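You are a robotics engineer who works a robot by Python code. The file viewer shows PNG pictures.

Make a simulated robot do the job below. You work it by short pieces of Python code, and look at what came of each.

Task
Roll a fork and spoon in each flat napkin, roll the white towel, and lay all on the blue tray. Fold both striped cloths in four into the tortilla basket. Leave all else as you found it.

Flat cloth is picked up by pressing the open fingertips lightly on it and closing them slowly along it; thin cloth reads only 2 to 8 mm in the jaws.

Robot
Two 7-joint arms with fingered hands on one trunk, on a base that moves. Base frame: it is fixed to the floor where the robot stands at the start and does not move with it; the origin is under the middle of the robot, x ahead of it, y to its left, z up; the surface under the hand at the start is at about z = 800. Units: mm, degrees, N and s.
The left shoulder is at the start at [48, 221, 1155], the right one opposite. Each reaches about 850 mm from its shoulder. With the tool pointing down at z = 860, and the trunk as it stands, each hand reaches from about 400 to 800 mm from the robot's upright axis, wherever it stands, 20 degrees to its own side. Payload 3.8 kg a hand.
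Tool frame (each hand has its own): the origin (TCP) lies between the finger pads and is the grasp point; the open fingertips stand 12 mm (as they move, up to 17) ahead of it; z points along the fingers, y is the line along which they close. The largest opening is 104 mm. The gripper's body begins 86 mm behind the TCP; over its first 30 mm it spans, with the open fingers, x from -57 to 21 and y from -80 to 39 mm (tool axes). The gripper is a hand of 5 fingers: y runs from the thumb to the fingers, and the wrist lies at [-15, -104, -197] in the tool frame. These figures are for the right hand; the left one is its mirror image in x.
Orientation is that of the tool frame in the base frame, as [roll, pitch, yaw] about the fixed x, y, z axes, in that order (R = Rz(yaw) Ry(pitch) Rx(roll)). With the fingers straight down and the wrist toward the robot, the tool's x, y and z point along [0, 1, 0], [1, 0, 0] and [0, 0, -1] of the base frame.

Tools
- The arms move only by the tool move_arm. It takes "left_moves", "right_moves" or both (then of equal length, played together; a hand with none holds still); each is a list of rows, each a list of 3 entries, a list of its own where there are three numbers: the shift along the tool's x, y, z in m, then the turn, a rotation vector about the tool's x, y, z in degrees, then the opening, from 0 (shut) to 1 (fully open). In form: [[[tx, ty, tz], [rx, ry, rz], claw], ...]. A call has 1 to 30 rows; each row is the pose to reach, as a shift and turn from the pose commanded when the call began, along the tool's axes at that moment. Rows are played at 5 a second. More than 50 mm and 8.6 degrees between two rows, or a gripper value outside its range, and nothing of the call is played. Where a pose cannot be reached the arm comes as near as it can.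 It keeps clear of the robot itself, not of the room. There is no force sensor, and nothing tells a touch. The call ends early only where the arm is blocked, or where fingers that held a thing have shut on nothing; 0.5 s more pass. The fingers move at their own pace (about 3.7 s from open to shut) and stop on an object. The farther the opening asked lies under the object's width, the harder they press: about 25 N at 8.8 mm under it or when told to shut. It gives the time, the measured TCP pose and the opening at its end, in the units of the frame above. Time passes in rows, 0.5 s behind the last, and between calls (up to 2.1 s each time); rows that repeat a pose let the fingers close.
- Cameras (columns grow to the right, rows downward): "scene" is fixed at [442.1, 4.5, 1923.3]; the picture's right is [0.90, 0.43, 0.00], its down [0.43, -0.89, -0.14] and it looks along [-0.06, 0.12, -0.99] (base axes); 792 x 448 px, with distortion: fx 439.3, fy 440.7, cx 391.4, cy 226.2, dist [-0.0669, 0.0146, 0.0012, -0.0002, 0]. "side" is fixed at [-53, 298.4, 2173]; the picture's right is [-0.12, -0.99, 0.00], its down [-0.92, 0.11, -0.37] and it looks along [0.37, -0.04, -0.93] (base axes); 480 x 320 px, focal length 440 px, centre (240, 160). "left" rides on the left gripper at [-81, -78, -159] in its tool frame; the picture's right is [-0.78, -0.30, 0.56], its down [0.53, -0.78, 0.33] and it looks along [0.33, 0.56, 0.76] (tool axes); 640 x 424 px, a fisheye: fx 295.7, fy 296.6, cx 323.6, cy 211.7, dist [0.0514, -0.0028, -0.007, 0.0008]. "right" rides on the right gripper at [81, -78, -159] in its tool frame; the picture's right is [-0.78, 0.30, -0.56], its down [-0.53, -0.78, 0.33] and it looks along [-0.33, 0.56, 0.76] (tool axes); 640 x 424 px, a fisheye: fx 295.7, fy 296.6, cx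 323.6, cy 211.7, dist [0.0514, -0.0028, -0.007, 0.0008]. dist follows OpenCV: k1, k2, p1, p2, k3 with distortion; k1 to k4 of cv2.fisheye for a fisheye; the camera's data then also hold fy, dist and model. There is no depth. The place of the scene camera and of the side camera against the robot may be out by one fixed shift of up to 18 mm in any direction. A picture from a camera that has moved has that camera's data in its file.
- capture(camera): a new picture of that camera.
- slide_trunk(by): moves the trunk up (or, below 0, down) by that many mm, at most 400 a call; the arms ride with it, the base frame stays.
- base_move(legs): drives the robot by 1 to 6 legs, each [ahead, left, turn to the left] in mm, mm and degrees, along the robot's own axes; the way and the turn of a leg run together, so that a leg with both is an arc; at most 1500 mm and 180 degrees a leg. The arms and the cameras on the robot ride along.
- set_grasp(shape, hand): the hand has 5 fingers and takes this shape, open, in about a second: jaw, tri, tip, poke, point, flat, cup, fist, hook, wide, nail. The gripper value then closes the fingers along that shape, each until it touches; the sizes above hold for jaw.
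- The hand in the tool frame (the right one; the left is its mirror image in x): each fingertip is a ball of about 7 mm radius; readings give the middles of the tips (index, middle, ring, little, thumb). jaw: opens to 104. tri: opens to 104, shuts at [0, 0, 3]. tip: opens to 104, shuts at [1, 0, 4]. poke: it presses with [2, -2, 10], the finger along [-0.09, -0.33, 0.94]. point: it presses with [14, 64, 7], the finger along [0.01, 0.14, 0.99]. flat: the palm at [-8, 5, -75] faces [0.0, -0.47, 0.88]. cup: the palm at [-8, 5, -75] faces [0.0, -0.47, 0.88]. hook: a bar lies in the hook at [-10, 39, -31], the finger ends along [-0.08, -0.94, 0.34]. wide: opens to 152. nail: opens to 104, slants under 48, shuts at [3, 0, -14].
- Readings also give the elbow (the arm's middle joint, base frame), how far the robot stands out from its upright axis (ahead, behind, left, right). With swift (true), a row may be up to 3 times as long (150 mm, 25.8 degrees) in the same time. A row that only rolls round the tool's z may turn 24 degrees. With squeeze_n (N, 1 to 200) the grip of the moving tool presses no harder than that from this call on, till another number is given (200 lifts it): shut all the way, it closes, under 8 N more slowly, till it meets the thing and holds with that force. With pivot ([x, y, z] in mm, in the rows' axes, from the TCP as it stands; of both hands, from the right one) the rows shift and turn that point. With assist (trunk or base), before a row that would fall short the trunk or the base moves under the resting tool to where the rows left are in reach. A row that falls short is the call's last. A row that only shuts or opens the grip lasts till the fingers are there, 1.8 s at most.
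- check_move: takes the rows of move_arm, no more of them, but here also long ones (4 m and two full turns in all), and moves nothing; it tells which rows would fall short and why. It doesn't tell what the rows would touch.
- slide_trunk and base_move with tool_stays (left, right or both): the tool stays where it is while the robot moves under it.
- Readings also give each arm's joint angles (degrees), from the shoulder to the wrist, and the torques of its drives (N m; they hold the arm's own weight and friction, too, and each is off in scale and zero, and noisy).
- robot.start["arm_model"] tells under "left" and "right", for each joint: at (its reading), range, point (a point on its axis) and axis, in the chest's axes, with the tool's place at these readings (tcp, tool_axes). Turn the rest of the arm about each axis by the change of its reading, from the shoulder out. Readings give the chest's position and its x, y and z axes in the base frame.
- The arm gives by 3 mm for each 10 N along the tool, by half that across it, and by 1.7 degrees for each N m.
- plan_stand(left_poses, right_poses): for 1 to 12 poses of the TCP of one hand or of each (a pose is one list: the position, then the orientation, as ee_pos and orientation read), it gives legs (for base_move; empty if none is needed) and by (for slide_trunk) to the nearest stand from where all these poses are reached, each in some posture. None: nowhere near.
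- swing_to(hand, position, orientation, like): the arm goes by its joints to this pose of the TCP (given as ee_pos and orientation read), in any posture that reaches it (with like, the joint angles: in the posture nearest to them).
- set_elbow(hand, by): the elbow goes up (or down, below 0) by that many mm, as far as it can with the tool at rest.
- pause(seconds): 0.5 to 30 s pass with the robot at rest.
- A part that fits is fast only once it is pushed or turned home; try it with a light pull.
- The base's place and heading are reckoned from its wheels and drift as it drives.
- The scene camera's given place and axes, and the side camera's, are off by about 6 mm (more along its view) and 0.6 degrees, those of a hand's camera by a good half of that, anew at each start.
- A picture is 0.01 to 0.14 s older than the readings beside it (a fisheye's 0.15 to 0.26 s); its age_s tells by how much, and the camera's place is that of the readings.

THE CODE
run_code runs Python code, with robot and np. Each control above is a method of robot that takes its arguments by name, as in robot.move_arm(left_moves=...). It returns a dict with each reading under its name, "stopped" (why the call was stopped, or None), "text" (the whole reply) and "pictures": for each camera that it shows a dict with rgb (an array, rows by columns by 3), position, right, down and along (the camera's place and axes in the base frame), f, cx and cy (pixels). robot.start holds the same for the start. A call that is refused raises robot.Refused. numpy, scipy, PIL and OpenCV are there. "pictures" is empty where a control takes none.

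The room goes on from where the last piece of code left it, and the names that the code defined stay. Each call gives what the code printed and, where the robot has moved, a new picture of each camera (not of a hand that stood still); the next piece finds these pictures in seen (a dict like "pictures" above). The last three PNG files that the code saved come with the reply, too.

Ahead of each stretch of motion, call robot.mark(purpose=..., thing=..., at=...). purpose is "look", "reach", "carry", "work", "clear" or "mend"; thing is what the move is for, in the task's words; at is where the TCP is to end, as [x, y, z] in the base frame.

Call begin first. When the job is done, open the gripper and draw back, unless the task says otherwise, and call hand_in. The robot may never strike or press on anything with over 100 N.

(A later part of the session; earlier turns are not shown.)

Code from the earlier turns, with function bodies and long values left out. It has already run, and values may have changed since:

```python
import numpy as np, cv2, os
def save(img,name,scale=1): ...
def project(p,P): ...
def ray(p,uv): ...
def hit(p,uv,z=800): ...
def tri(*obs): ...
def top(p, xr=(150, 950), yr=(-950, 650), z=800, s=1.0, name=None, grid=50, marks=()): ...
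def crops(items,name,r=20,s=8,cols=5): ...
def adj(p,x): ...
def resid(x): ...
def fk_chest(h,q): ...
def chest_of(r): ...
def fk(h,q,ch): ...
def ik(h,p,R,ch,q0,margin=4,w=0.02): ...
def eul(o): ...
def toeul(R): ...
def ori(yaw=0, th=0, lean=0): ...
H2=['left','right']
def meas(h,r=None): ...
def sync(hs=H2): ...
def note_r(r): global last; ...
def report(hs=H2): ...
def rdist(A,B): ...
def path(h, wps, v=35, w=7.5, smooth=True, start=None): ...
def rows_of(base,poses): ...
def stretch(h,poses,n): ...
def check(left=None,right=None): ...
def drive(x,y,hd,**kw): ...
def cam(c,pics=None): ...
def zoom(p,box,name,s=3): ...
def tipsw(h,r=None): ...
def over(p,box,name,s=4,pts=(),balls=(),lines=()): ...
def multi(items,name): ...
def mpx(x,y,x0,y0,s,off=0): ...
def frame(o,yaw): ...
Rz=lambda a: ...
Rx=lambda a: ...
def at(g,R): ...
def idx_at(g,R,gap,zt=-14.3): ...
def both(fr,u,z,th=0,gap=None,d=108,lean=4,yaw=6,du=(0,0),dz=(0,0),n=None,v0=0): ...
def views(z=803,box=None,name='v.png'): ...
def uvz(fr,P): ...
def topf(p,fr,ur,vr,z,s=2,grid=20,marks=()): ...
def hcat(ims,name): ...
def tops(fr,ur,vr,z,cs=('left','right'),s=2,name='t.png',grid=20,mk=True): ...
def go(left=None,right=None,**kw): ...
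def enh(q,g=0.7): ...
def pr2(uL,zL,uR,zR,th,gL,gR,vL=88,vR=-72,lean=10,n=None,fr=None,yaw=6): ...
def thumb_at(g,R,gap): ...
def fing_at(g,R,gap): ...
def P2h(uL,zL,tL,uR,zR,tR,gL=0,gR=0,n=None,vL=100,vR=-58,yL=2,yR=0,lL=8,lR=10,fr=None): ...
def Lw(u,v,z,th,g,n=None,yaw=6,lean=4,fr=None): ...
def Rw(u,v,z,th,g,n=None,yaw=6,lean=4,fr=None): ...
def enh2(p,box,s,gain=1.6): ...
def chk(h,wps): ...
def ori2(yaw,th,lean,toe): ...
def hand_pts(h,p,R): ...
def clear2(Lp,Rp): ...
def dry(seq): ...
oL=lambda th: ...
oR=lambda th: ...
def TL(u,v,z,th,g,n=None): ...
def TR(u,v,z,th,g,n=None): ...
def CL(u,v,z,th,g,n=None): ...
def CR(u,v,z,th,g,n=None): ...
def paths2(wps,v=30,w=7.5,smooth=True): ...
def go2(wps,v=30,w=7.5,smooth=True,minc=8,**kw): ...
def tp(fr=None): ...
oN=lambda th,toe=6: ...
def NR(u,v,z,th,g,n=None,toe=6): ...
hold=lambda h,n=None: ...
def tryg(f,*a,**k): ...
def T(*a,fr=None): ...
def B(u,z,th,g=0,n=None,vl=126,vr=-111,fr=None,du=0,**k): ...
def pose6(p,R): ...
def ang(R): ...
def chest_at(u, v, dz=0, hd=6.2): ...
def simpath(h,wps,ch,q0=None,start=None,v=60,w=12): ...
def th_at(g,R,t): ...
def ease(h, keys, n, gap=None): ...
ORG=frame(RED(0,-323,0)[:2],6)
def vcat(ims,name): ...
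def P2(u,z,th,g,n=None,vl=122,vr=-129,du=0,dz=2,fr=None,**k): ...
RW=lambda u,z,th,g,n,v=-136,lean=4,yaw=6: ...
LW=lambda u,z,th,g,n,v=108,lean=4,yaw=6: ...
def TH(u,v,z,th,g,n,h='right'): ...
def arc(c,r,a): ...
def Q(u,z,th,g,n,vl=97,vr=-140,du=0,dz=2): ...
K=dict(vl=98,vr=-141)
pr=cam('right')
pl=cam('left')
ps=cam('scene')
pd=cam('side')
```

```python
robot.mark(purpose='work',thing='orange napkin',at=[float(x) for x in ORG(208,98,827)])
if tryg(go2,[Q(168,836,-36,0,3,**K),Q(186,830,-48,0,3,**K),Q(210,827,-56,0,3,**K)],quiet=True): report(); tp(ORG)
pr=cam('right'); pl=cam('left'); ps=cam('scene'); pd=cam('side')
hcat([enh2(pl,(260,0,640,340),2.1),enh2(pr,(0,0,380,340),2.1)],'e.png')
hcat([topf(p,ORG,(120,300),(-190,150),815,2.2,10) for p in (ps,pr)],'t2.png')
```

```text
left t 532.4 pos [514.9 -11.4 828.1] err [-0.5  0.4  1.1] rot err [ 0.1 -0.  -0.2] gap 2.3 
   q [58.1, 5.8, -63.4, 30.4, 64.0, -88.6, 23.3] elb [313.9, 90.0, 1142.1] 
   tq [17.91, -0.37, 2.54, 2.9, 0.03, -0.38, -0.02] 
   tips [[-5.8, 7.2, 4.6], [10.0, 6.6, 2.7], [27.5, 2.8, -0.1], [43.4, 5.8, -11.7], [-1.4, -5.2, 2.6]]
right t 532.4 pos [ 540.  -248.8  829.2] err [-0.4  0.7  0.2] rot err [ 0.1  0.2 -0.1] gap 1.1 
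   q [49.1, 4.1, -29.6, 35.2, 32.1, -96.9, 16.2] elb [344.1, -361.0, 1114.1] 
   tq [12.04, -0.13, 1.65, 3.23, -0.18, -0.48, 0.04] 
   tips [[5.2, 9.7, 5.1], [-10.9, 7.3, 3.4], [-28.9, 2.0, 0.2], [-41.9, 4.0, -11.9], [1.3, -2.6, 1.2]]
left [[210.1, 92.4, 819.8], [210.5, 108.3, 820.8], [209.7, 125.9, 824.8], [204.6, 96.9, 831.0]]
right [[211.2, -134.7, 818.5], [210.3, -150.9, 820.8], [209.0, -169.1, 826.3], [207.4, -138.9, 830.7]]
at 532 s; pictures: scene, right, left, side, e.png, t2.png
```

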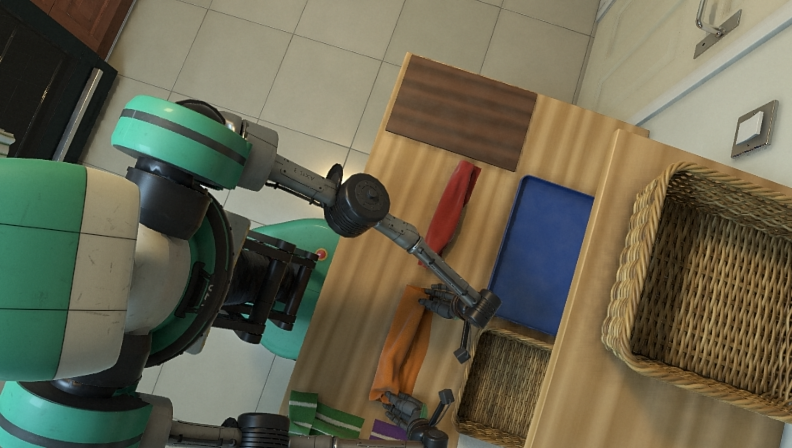

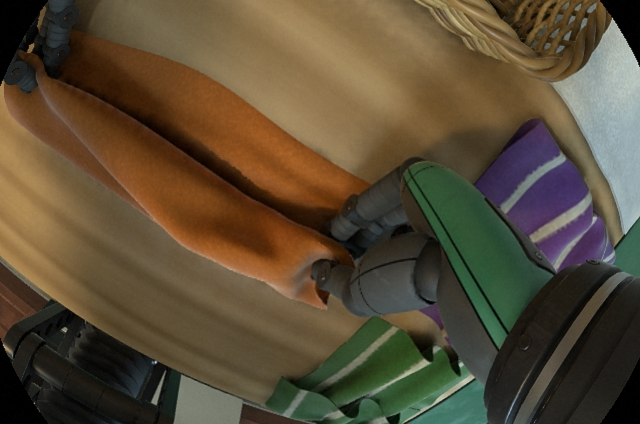

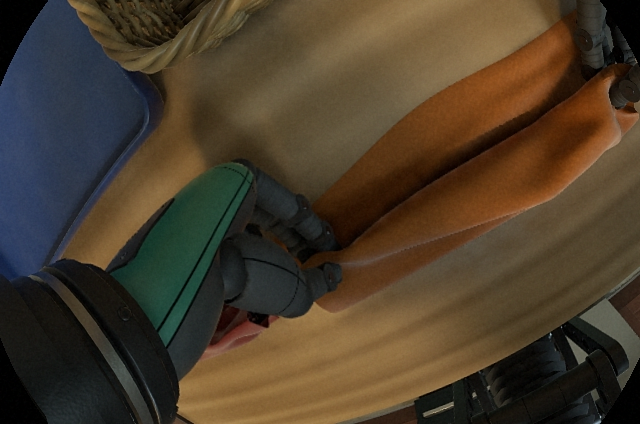

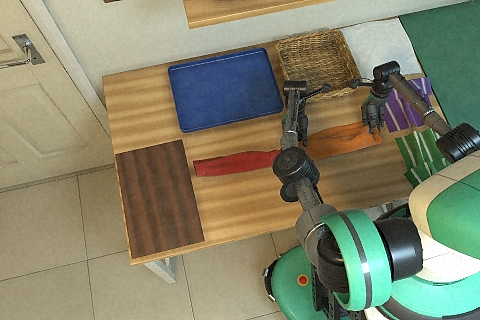

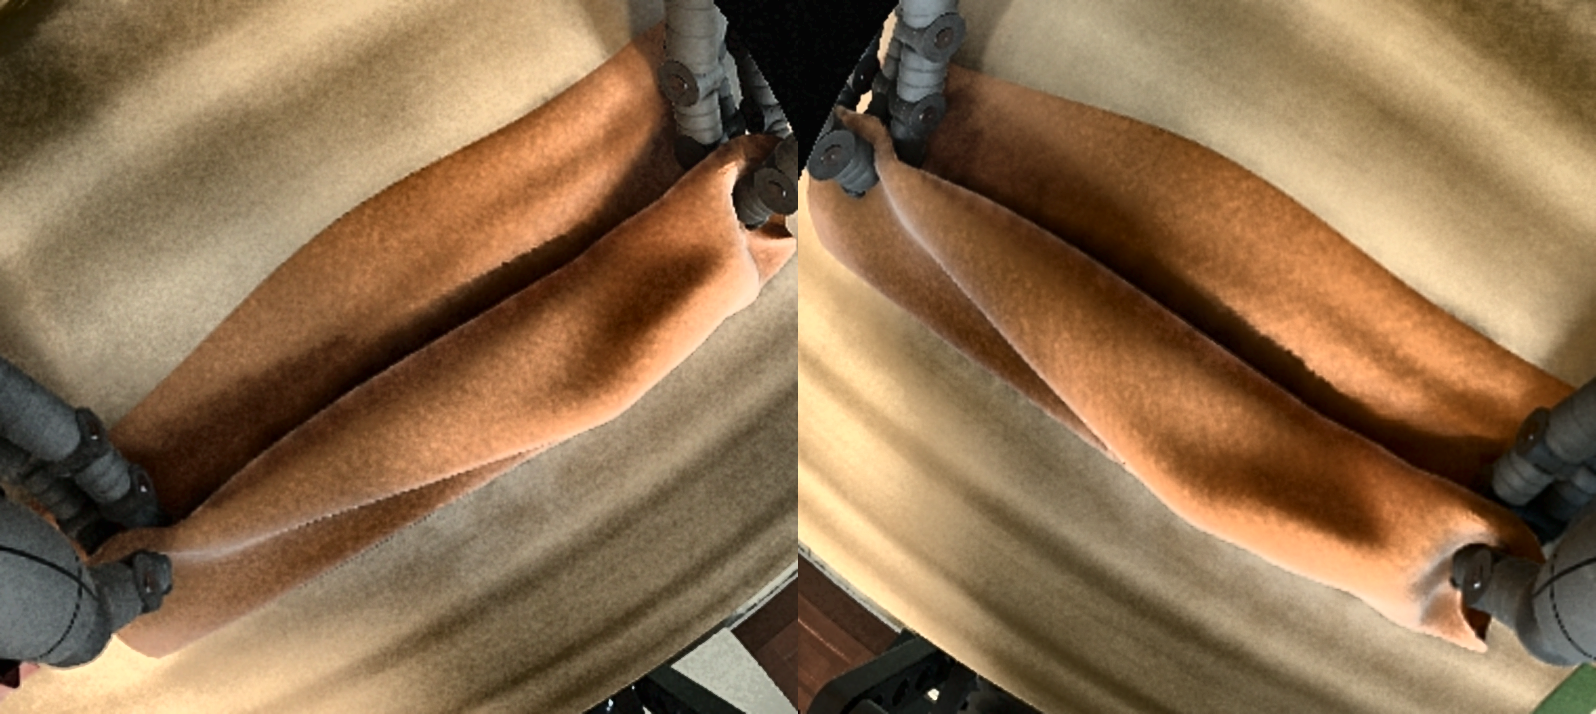

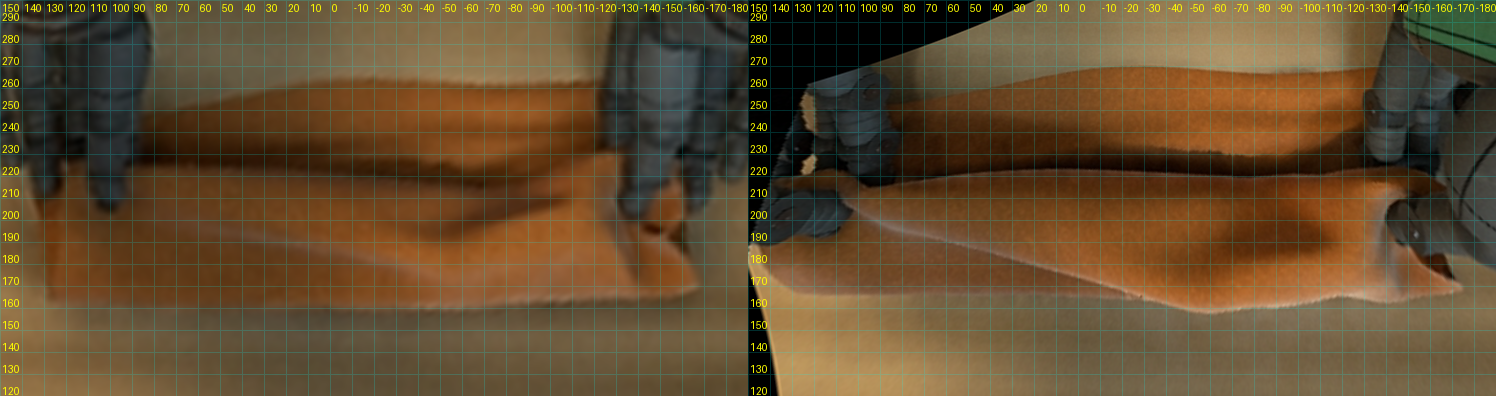

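```python
robot.mark(purpose='reach',thing='orange napkin',at=[float(x) for x in ORG(172,98,856)])
K=dict(vl=98,vr=-141)
if tryg(go2,[Q(211,828,-54,18,4,**K),Q(216,836,-38,26,3,**K),Q(212,858,-22,32,3,**K),Q(176,858,2,36,4,**K)],quiet=True): report(); tp(ORG)
pr=cam('right'); pl=cam('left'); ps=cam('scene'); pd=cam('side')
M=np.vstack([uvz(ORG,tipsw(h)[[0,1,2,4]]) for h in H2])
hcat([enh2(pl,(260,0,640,380),2.1),enh2(pr,(0,0,380,380),2.1)],'e.png')
vcat([topf(pl,ORG,(120,290),(-190,150),812,3.2,10,M),topf(pr,ORG,(120,290),(-190,150),814,3.2,10,M)],'t.png')
```

```text
left t 535.8 pos [482.3 -14.8 858.4] err [0.7 0.6 0.4] rot err [-0.   0.1  0. ] gap 35.3 
   q [33.7, 45.3, -69.2, 113.1, 9.9, -65.1, 73.9] elb [172.0, 260.9, 1107.0] 
   tq [10.87, 2.3, 6.08, 3.96, -0.61, 0.16, -0.07] 
   tips [[-5.3, 25.6, 3.3], [11.3, 25.3, 3.4], [27.8, 25.4, -0.2], [41.8, 27.3, -12.6], [-0.2, -25.9, 2.6]]
right t 535.8 pos [ 507.3 -252.4  859.8] err [ 0.8  0.7 -0.2] rot err [-0.2  0.1  0.3] gap 36.1 
   q [3.2, 32.3, -32.0, 115.0, 5.0, -65.3, 44.4] elb [159.9, -518.0, 1036.9] 
   tq [5.08, 2.51, 4.55, 3.75, -0.49, 0.12, -0.01] 
   tips [[5.3, 24.9, 4.0], [-11.4, 24.4, 4.2], [-27.8, 24.3, -0.2], [-42.8, 26.9, -11.8], [-0.8, -25.5, 3.0]]
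left [[202.5, 93.0, 856.3], [202.2, 109.5, 855.1], [202.2, 126.3, 857.5], [151.0, 98.1, 855.0]]
right [[201.8, -134.7, 857.0], [201.4, -151.4, 855.7], [201.3, -168.1, 859.0], [151.4, -141.1, 855.9]]
at 536 s; pictures: scene, right, left, side, e.png, t.png
```

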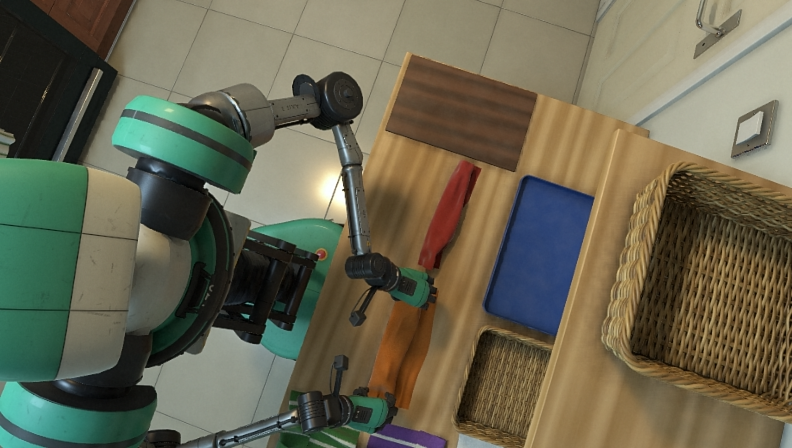

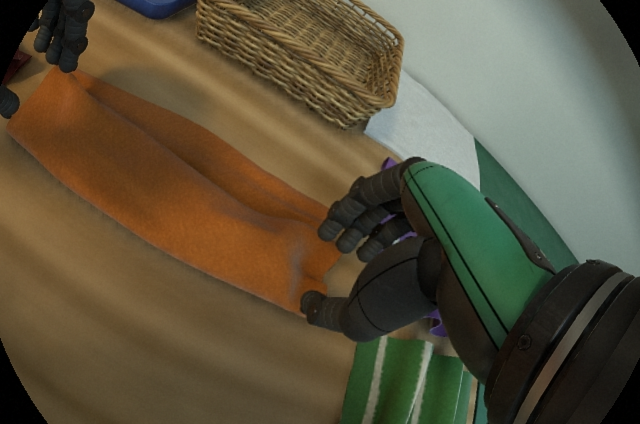

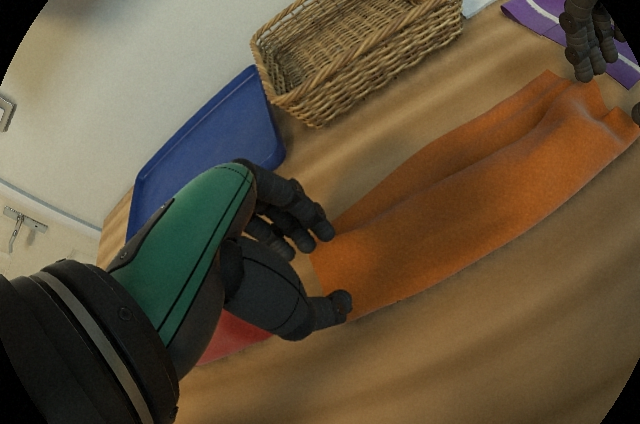

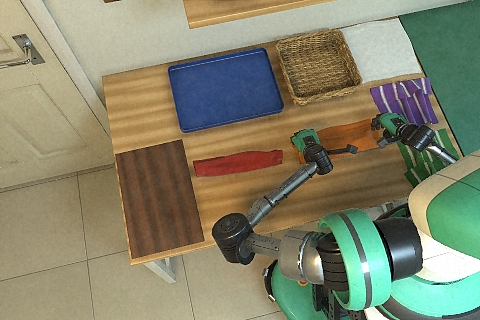

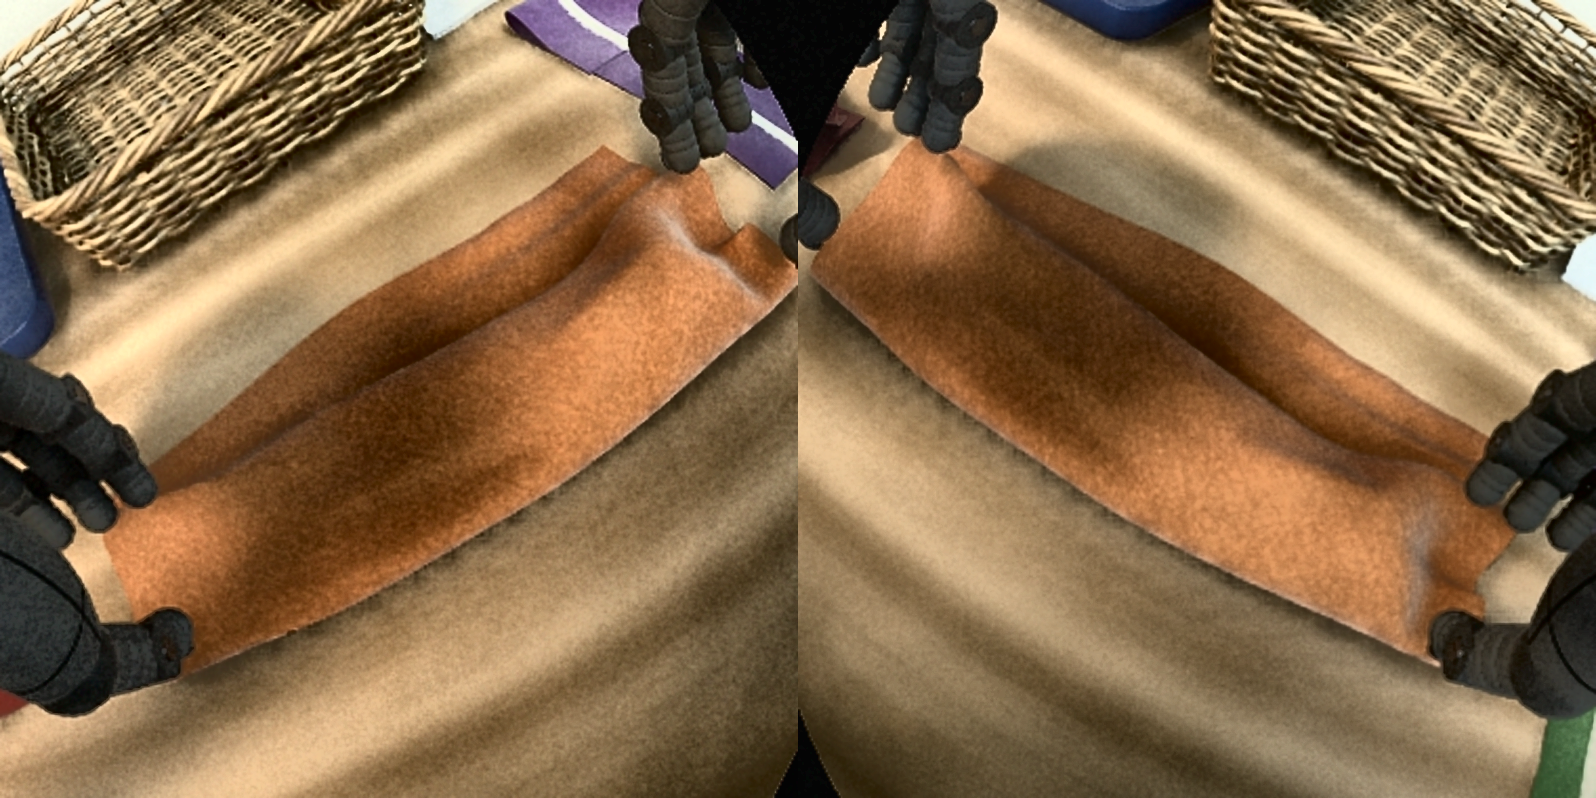

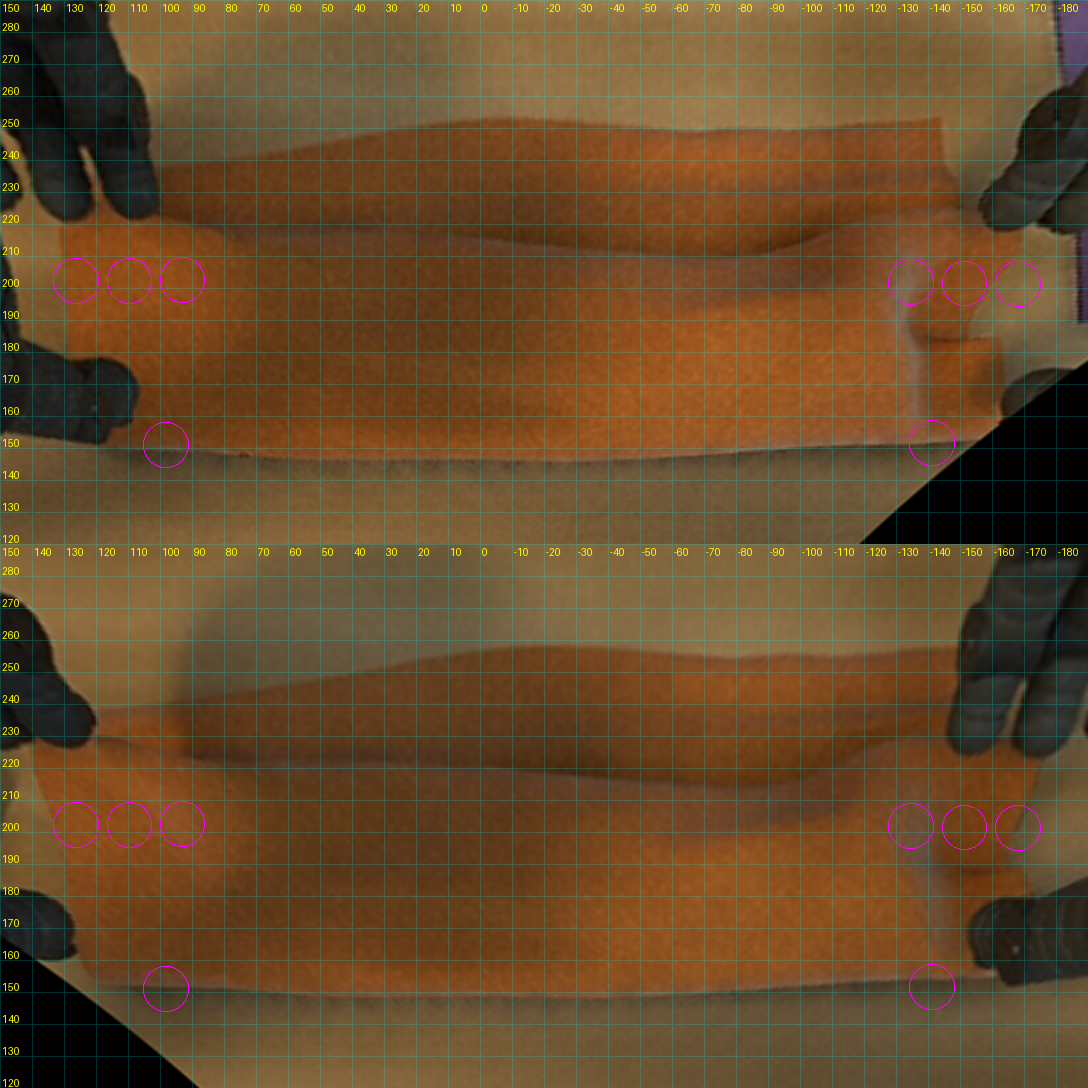

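```python
robot.mark(purpose='work',thing='orange napkin',at=[float(x) for x in ORG(158,98,822)])
K=dict(vl=97,vr=-141,du=-2.5)
tryg(go2,[Q(202,845,1,44,2,**K),Q(202,815,1,44,4,**K)],squeeze_n=5,quiet=True)
tryg(go2,[Q(202,815,2,0,11,**K),Q(202,815,2,0,3,**K)],squeeze_n=6,quiet=True,smooth=False); report()
K=dict(vl=98,vr=-142,du=-1)
tryg(go2,[Q(202,818,2,0,2,vl=97,vr=-141,du=-2.5),Q(194,846,2,0,3,**K),Q(164,846,0,0,3,**K),Q(152,826,0,0,3,**K)],squeeze_n=9,quiet=True); report()
pr=cam('right'); pl=cam('left'); ps=cam('scene'); pd=cam('side')
M=np.vstack([uvz(ORG,tipsw(h)[[0,1,2,4]]) for h in H2])
hcat([enh2(pl,(260,0,640,380),2.1),enh2(pr,(0,0,380,380),2.1)],'e.png')
hcat([topf(p,ORG,(100,290),(-190,150),812,2.2,10) for p in (ps,pr)],'t2.png')
```

```text
left t 540.5 pos [504.9 -13.3 815.8] err [-0.1  0.6  0.8] rot err [ 0.1  0.3 -0.1] gap 11.8 
   q [34.2, 40.7, -70.9, 102.1, 8.6, -58.6, 73.6] elb [183.1, 243.0, 1094.9] 
   tq [11.15, 2.01, 5.77, 3.94, -0.66, 0.18, -0.01] 
   tips [[-5.6, 7.5, 3.4], [10.8, 11.1, 3.1], [28.4, 6.8, 0.4], [43.2, 9.3, -11.9], [-0.5, -7.5, 0.5]]
right t 540.5 pos [ 535.  -249.4  817.2] err [0.1 0.7 0.2] rot err [ 0.1 -0.1  0.2] gap 5.3 
   q [6.6, 28.3, -33.3, 103.1, 4.4, -57.8, 42.9] elb [172.9, -497.9, 1030.0] 
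   tq [5.91, 1.97, 4.21, 3.52, -0.49, 0.11, 0.0] 
   tips [[5.8, 8.0, 3.6], [-11.1, 9.1, 3.3], [-28.4, 4.4, -0.2], [-42.9, 6.7, -12.4], [1.4, -5.2, 2.4]]
left t 543.1 pos [455.8 -17.  826.3] err [-0.9  1.   0.3] rot err [ 0.1  0.2 -0. ] gap 3.8 
   q [30.0, 45.2, -70.5, 112.0, 7.2, -63.5, 75.7] elb [159.8, 258.9, 1098.1] 
   tq [9.7, 2.37, 5.53, 4.37, -0.7, 0.12, 0.0] 
   tips [[-6.3, 7.8, 4.0], [10.7, 8.9, 3.2], [27.8, 3.1, -0.2], [41.8, 4.2, -11.9], [-0.6, -6.5, 1.6]]
right t 543.1 pos [ 483.6 -256.2  827.8] err [-0.2  0.3 -0.2] rot err [0.1 0.  0.2] gap 4.6 
   q [-0.5, 32.7, -32.7, 113.5, 3.5, -62.0, 45.8] elb [143.1, -522.0, 1037.0] 
   tq [3.61, 2.85, 4.03, 3.73, -0.59, 0.15, 0.04] 
   tips [[5.4, 8.3, 4.2], [-11.5, 8.9, 3.4], [-29.0, 3.8, 0.5], [-43.3, 6.4, -12.3], [-0.4, -4.7, 0.7]]
at 543 s; pictures: scene, right, left, side, e.png, t2.png
```

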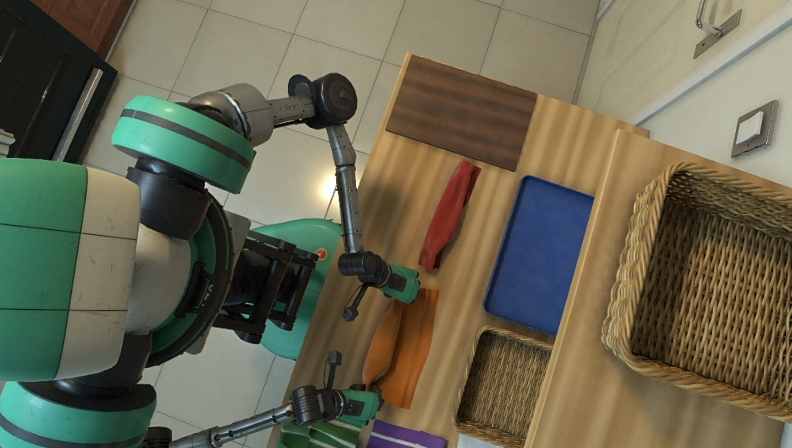

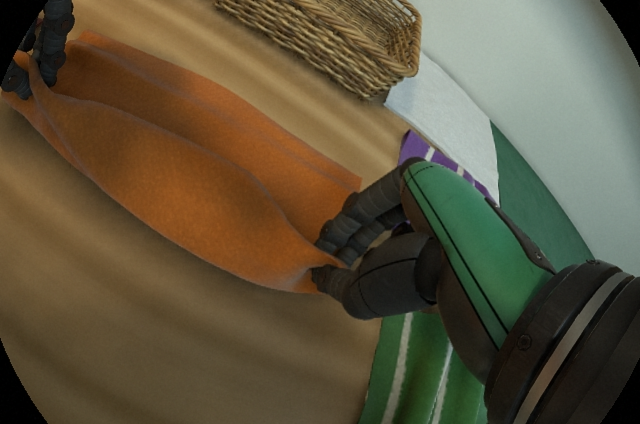

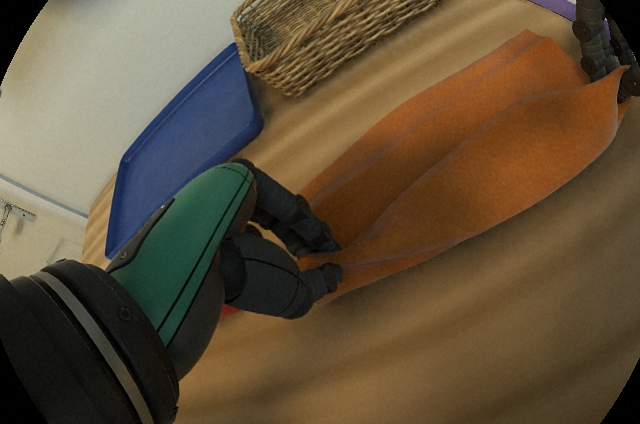

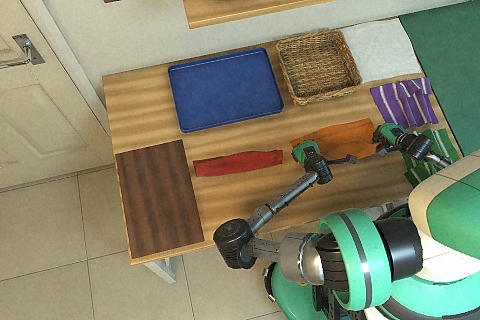

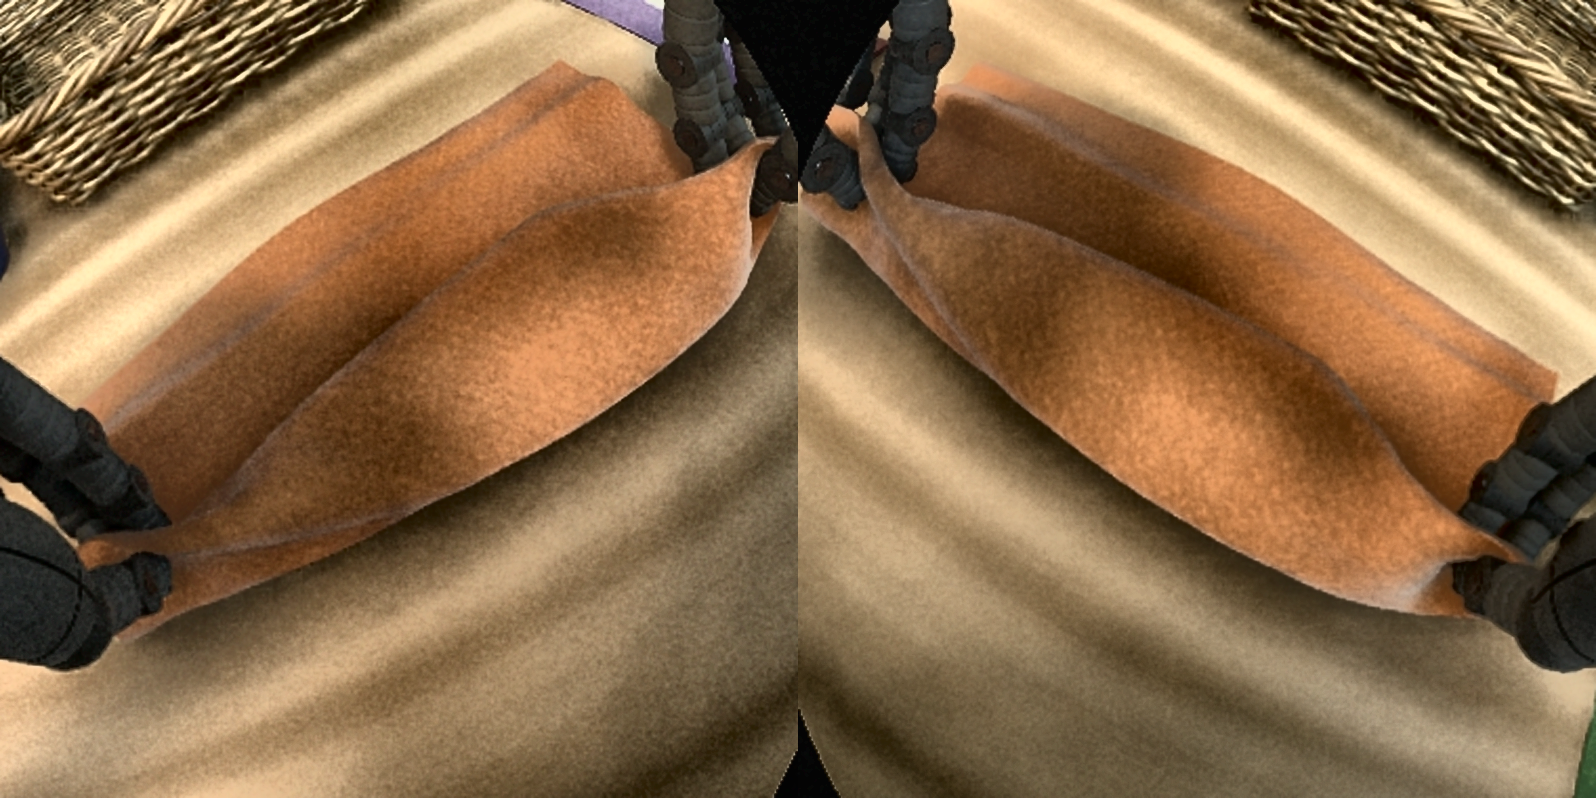

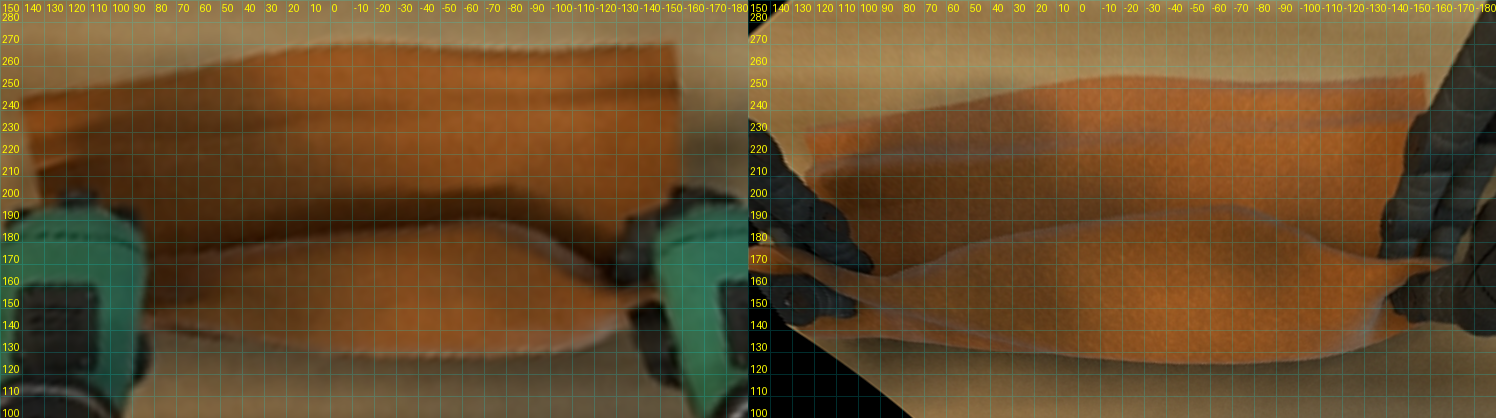

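```python
robot.mark(purpose='reach',thing='orange napkin',at=[float(x) for x in ORG(220,108,809.5)])
K=dict(vl=98,vr=-142,du=-1)
def E2(ul,ur,z,th,g,n,vl=108,vr=-128,dz=2.2,lean=2.5): return [LW(ul,z,th,g,n,v=vl,lean=lean),RW(ur,z+dz,th,g,n,v=vr,lean=lean)]
tryg(go2,[Q(152,820,0,0,1,**K),Q(152,820,0,24,4,**K),Q(156,852,0,30,3,**K),E2(212,230,846,0,34,3),E2(219,239,824,-0.5,34,2)],quiet=True)
pr=cam('right'); pl=cam('left')
M=np.vstack([uvz(ORG,tipsw(h)[[0,1,2,4]]) for h in H2])
vcat([topf(pl,ORG,(120,290),(-190,150),801,3.2,10,M),topf(pr,ORG,(120,290),(-190,150),803,3.2,10,M)],'t.png')
```

```text
at 547 s; pictures: scene, right, left, side, t.png
```

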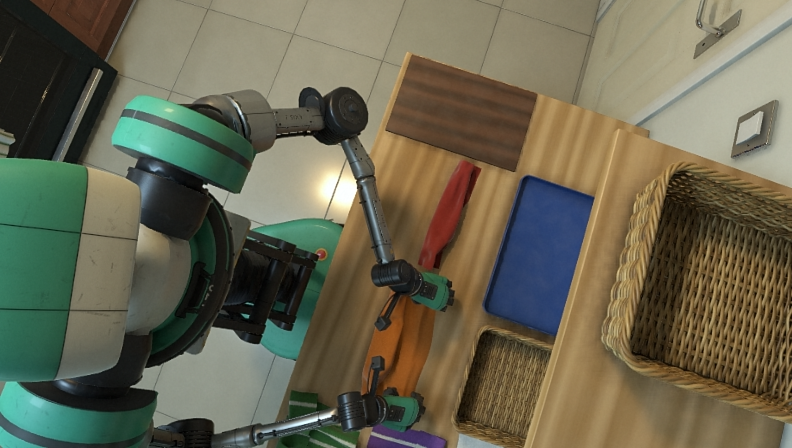

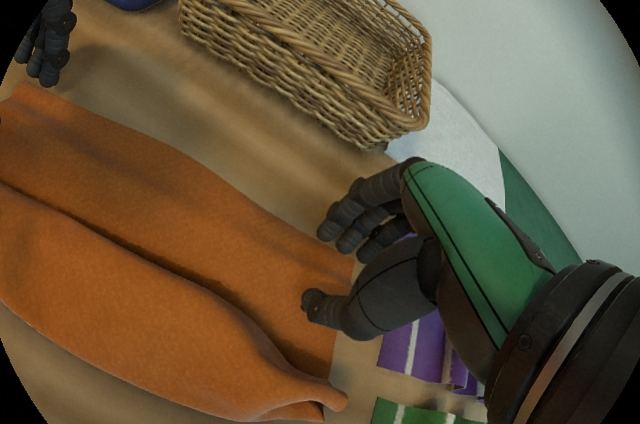

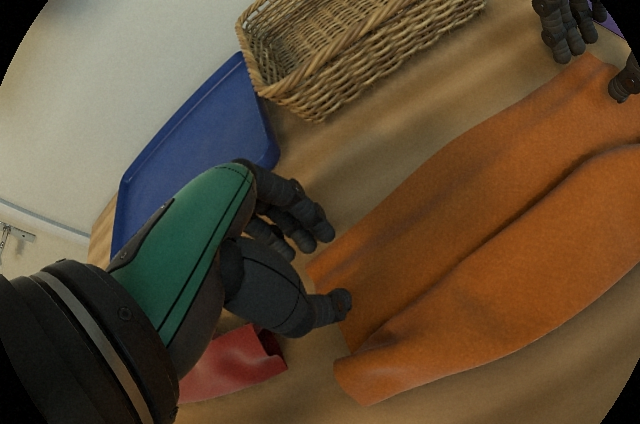

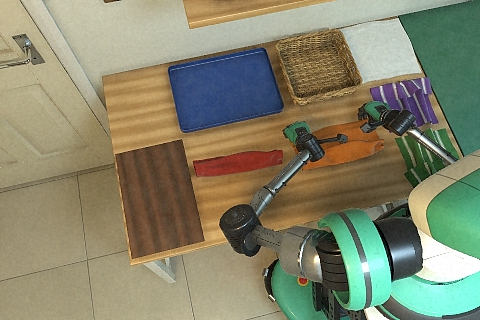

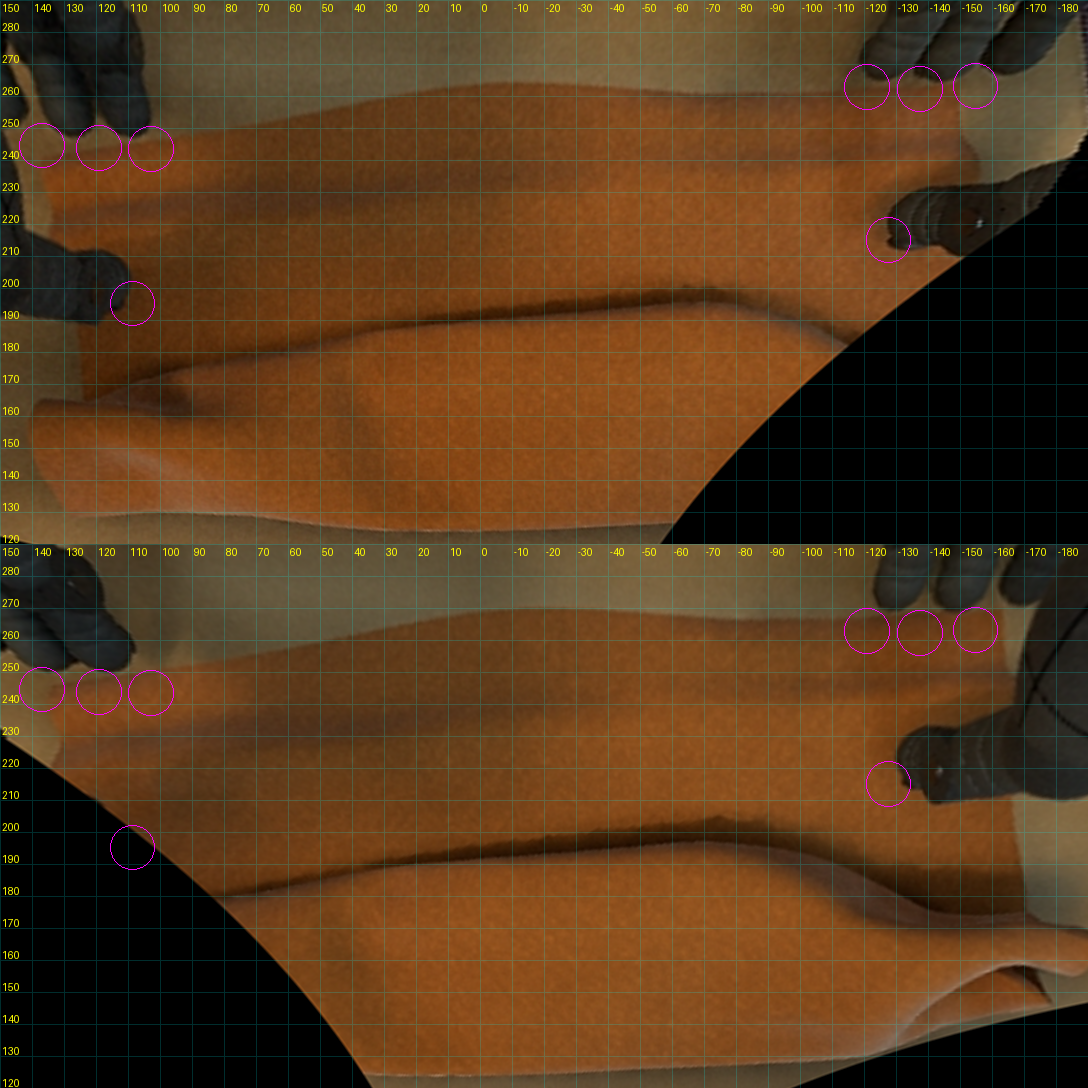

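```python
tryg(go2,[E2(219,240,809.6,-0.3,34,3),E2(219,240,809.6,2.5,0,11),E2(219,240,809.6,3,0,3)],squeeze_n=4,quiet=True,smooth=False); report()
robot.mark(purpose='work',thing='orange napkin',at=[float(x) for x in ORG(152,109,843)])
ok=tryg(go2,[E2(219,240,812.6,3,0,2),E2(213,232,832,4,0,3,vl=109,vr=-129)],squeeze_n=8,quiet=True); report()
pr=cam('right'); pl=cam('left')
hcat([enh2(pl,(260,0,640,424),2.1),enh2(pr,(0,0,380,424),2.1)],'e.png')
```

```text
left t 550.7 pos [5.232e+02 1.000e-01 8.106e+02] err [-0.1  1.   1. ] rot err [ 0.2  0.3 -0.1] gap 0.0 
   q [34.8, 39.4, -70.1, 97.9, 8.2, -56.9, 71.6] elb [188.0, 238.0, 1094.0] 
   tq [11.61, 2.49, 5.83, 3.92, -0.66, 0.17, -0.01] 
   tips [[-6.6, 5.6, 5.4], [10.7, 5.1, 4.1], [28.1, 0.0, 0.1], [43.0, 2.2, -11.7], [0.7, -5.7, 4.4]]
right t 550.7 pos [ 568.8 -232.3  811.4] err [-0.   1.1 -0.4] rot err [0.2 0.1 0.2] gap 13.7 
   q [12.5, 23.1, -35.0, 94.5, 2.3, -56.7, 41.5] elb [198.2, -470.0, 1027.2] 
   tq [6.39, 1.51, 4.05, 3.88, -0.51, 0.15, -0.01] 
   tips [[6.3, 11.0, 3.0], [-10.7, 13.4, 3.0], [-26.6, 8.6, 0.2], [-42.9, 10.2, -12.2], [0.8, -9.1, 1.3]]
left t 552.2 pos [ 5.172e+02 -4.000e-01  8.326e+02] err [-0.   0.2  0.6] rot err [ 0.1  0.2 -0. ] gap 0.0 
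   q [34.5, 41.7, -69.1, 103.3, 7.9, -59.6, 72.0] elb [182.8, 248.1, 1099.0] 
   tq [11.72, 3.04, 6.17, 3.97, -0.59, 0.27, -0.07] 
   tips [[-6.6, 5.6, 5.4], [10.9, 3.8, 4.5], [28.2, 3.3, 0.1], [42.4, 5.5, -12.3], [0.7, -5.7, 4.4]]
right t 552.2 pos [ 560.5 -235.5  834.1] err [-0.5 -0.2 -0.1] rot err [ 0.  -0.1  0.2] gap 0.0 
   q [11.2, 25.6, -34.9, 100.6, 2.1, -59.6, 42.7] elb [192.8, -481.9, 1028.8] 
   tq [7.01, 0.98, 4.33, 3.82, -0.47, 0.16, -0.01] 
   tips [[5.7, 7.9, 4.0], [-10.3, 8.0, 3.8], [-27.6, 3.2, 0.5], [-41.8, 4.9, -12.2], [-0.5, -4.5, 3.5]]
at 552 s; pictures: scene, right, left, side, e.png
```

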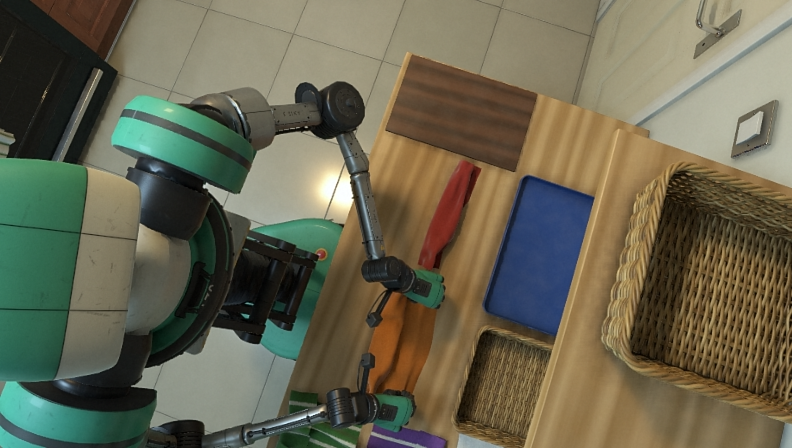

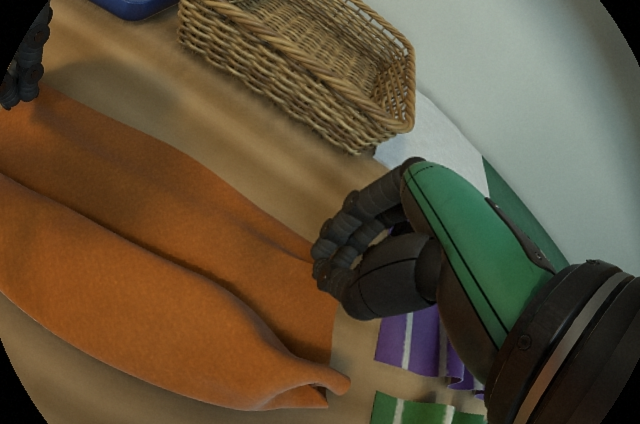

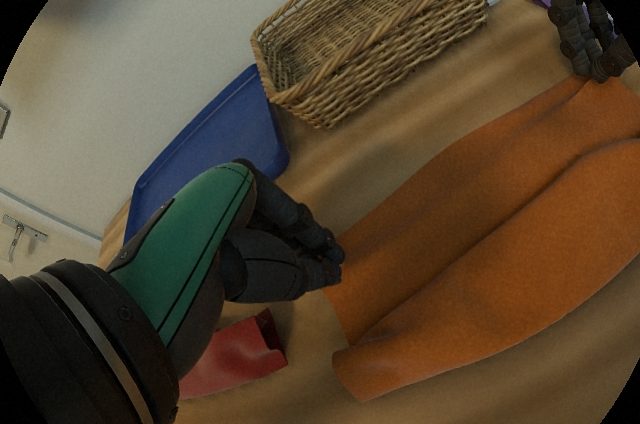

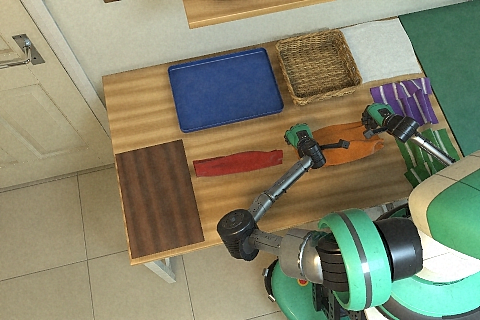

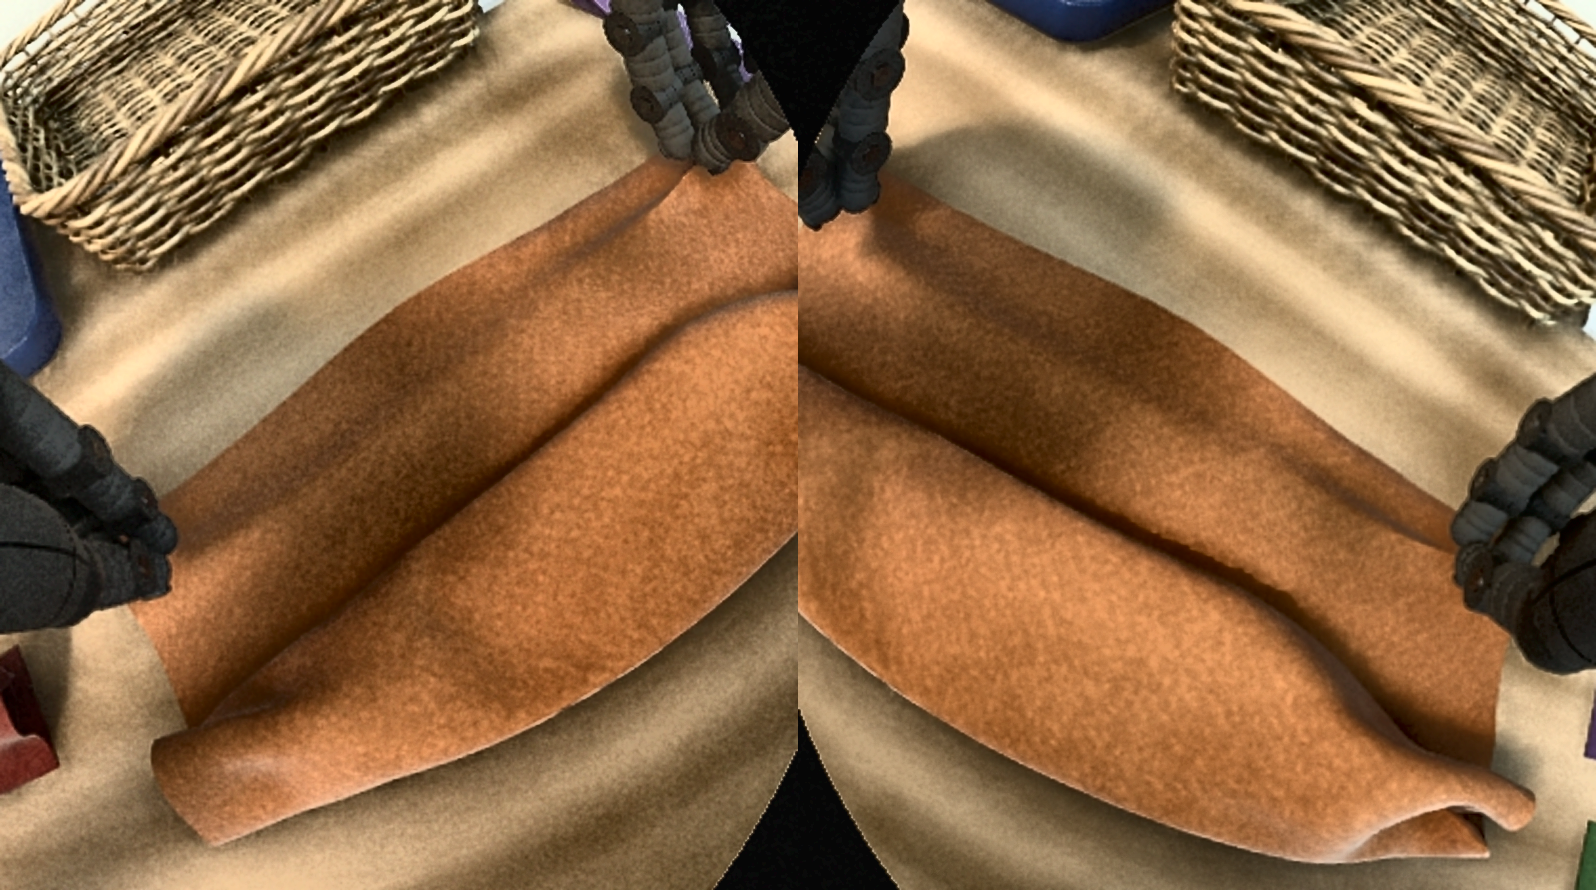

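```python
ps=cam('scene')
M=np.vstack([uvz(ORG,tipsw(h)[[0,1,2,4]]) for h in H2])
vcat([topf(pl,ORG,(120,290),(-190,150),800,3.2,10,M),topf(pr,ORG,(120,290),(-190,150),802,3.2,10,M)],'t.png')
```

```text
at 554 s; pictures: t.png
```

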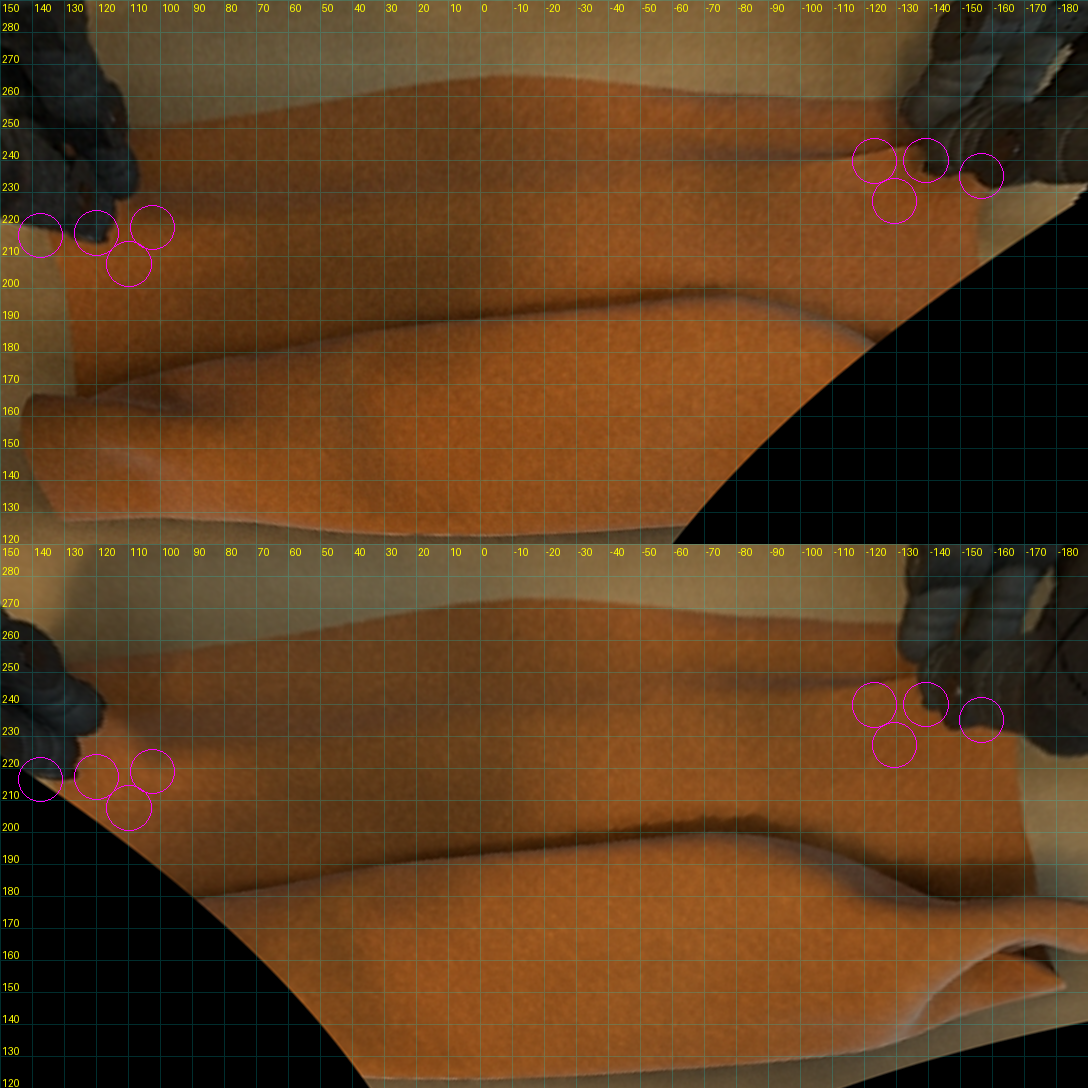

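```python
ps=cam('scene'); pd_=cam('side'); pl=cam('left'); pr=cam('right')
save(ps['rgb'],'s.png',2)
save(np.hstack([pl['rgb'],pr['rgb']]),'h.png',1.4)
```

```text
at 555 s; pictures: s.png, h.png
```

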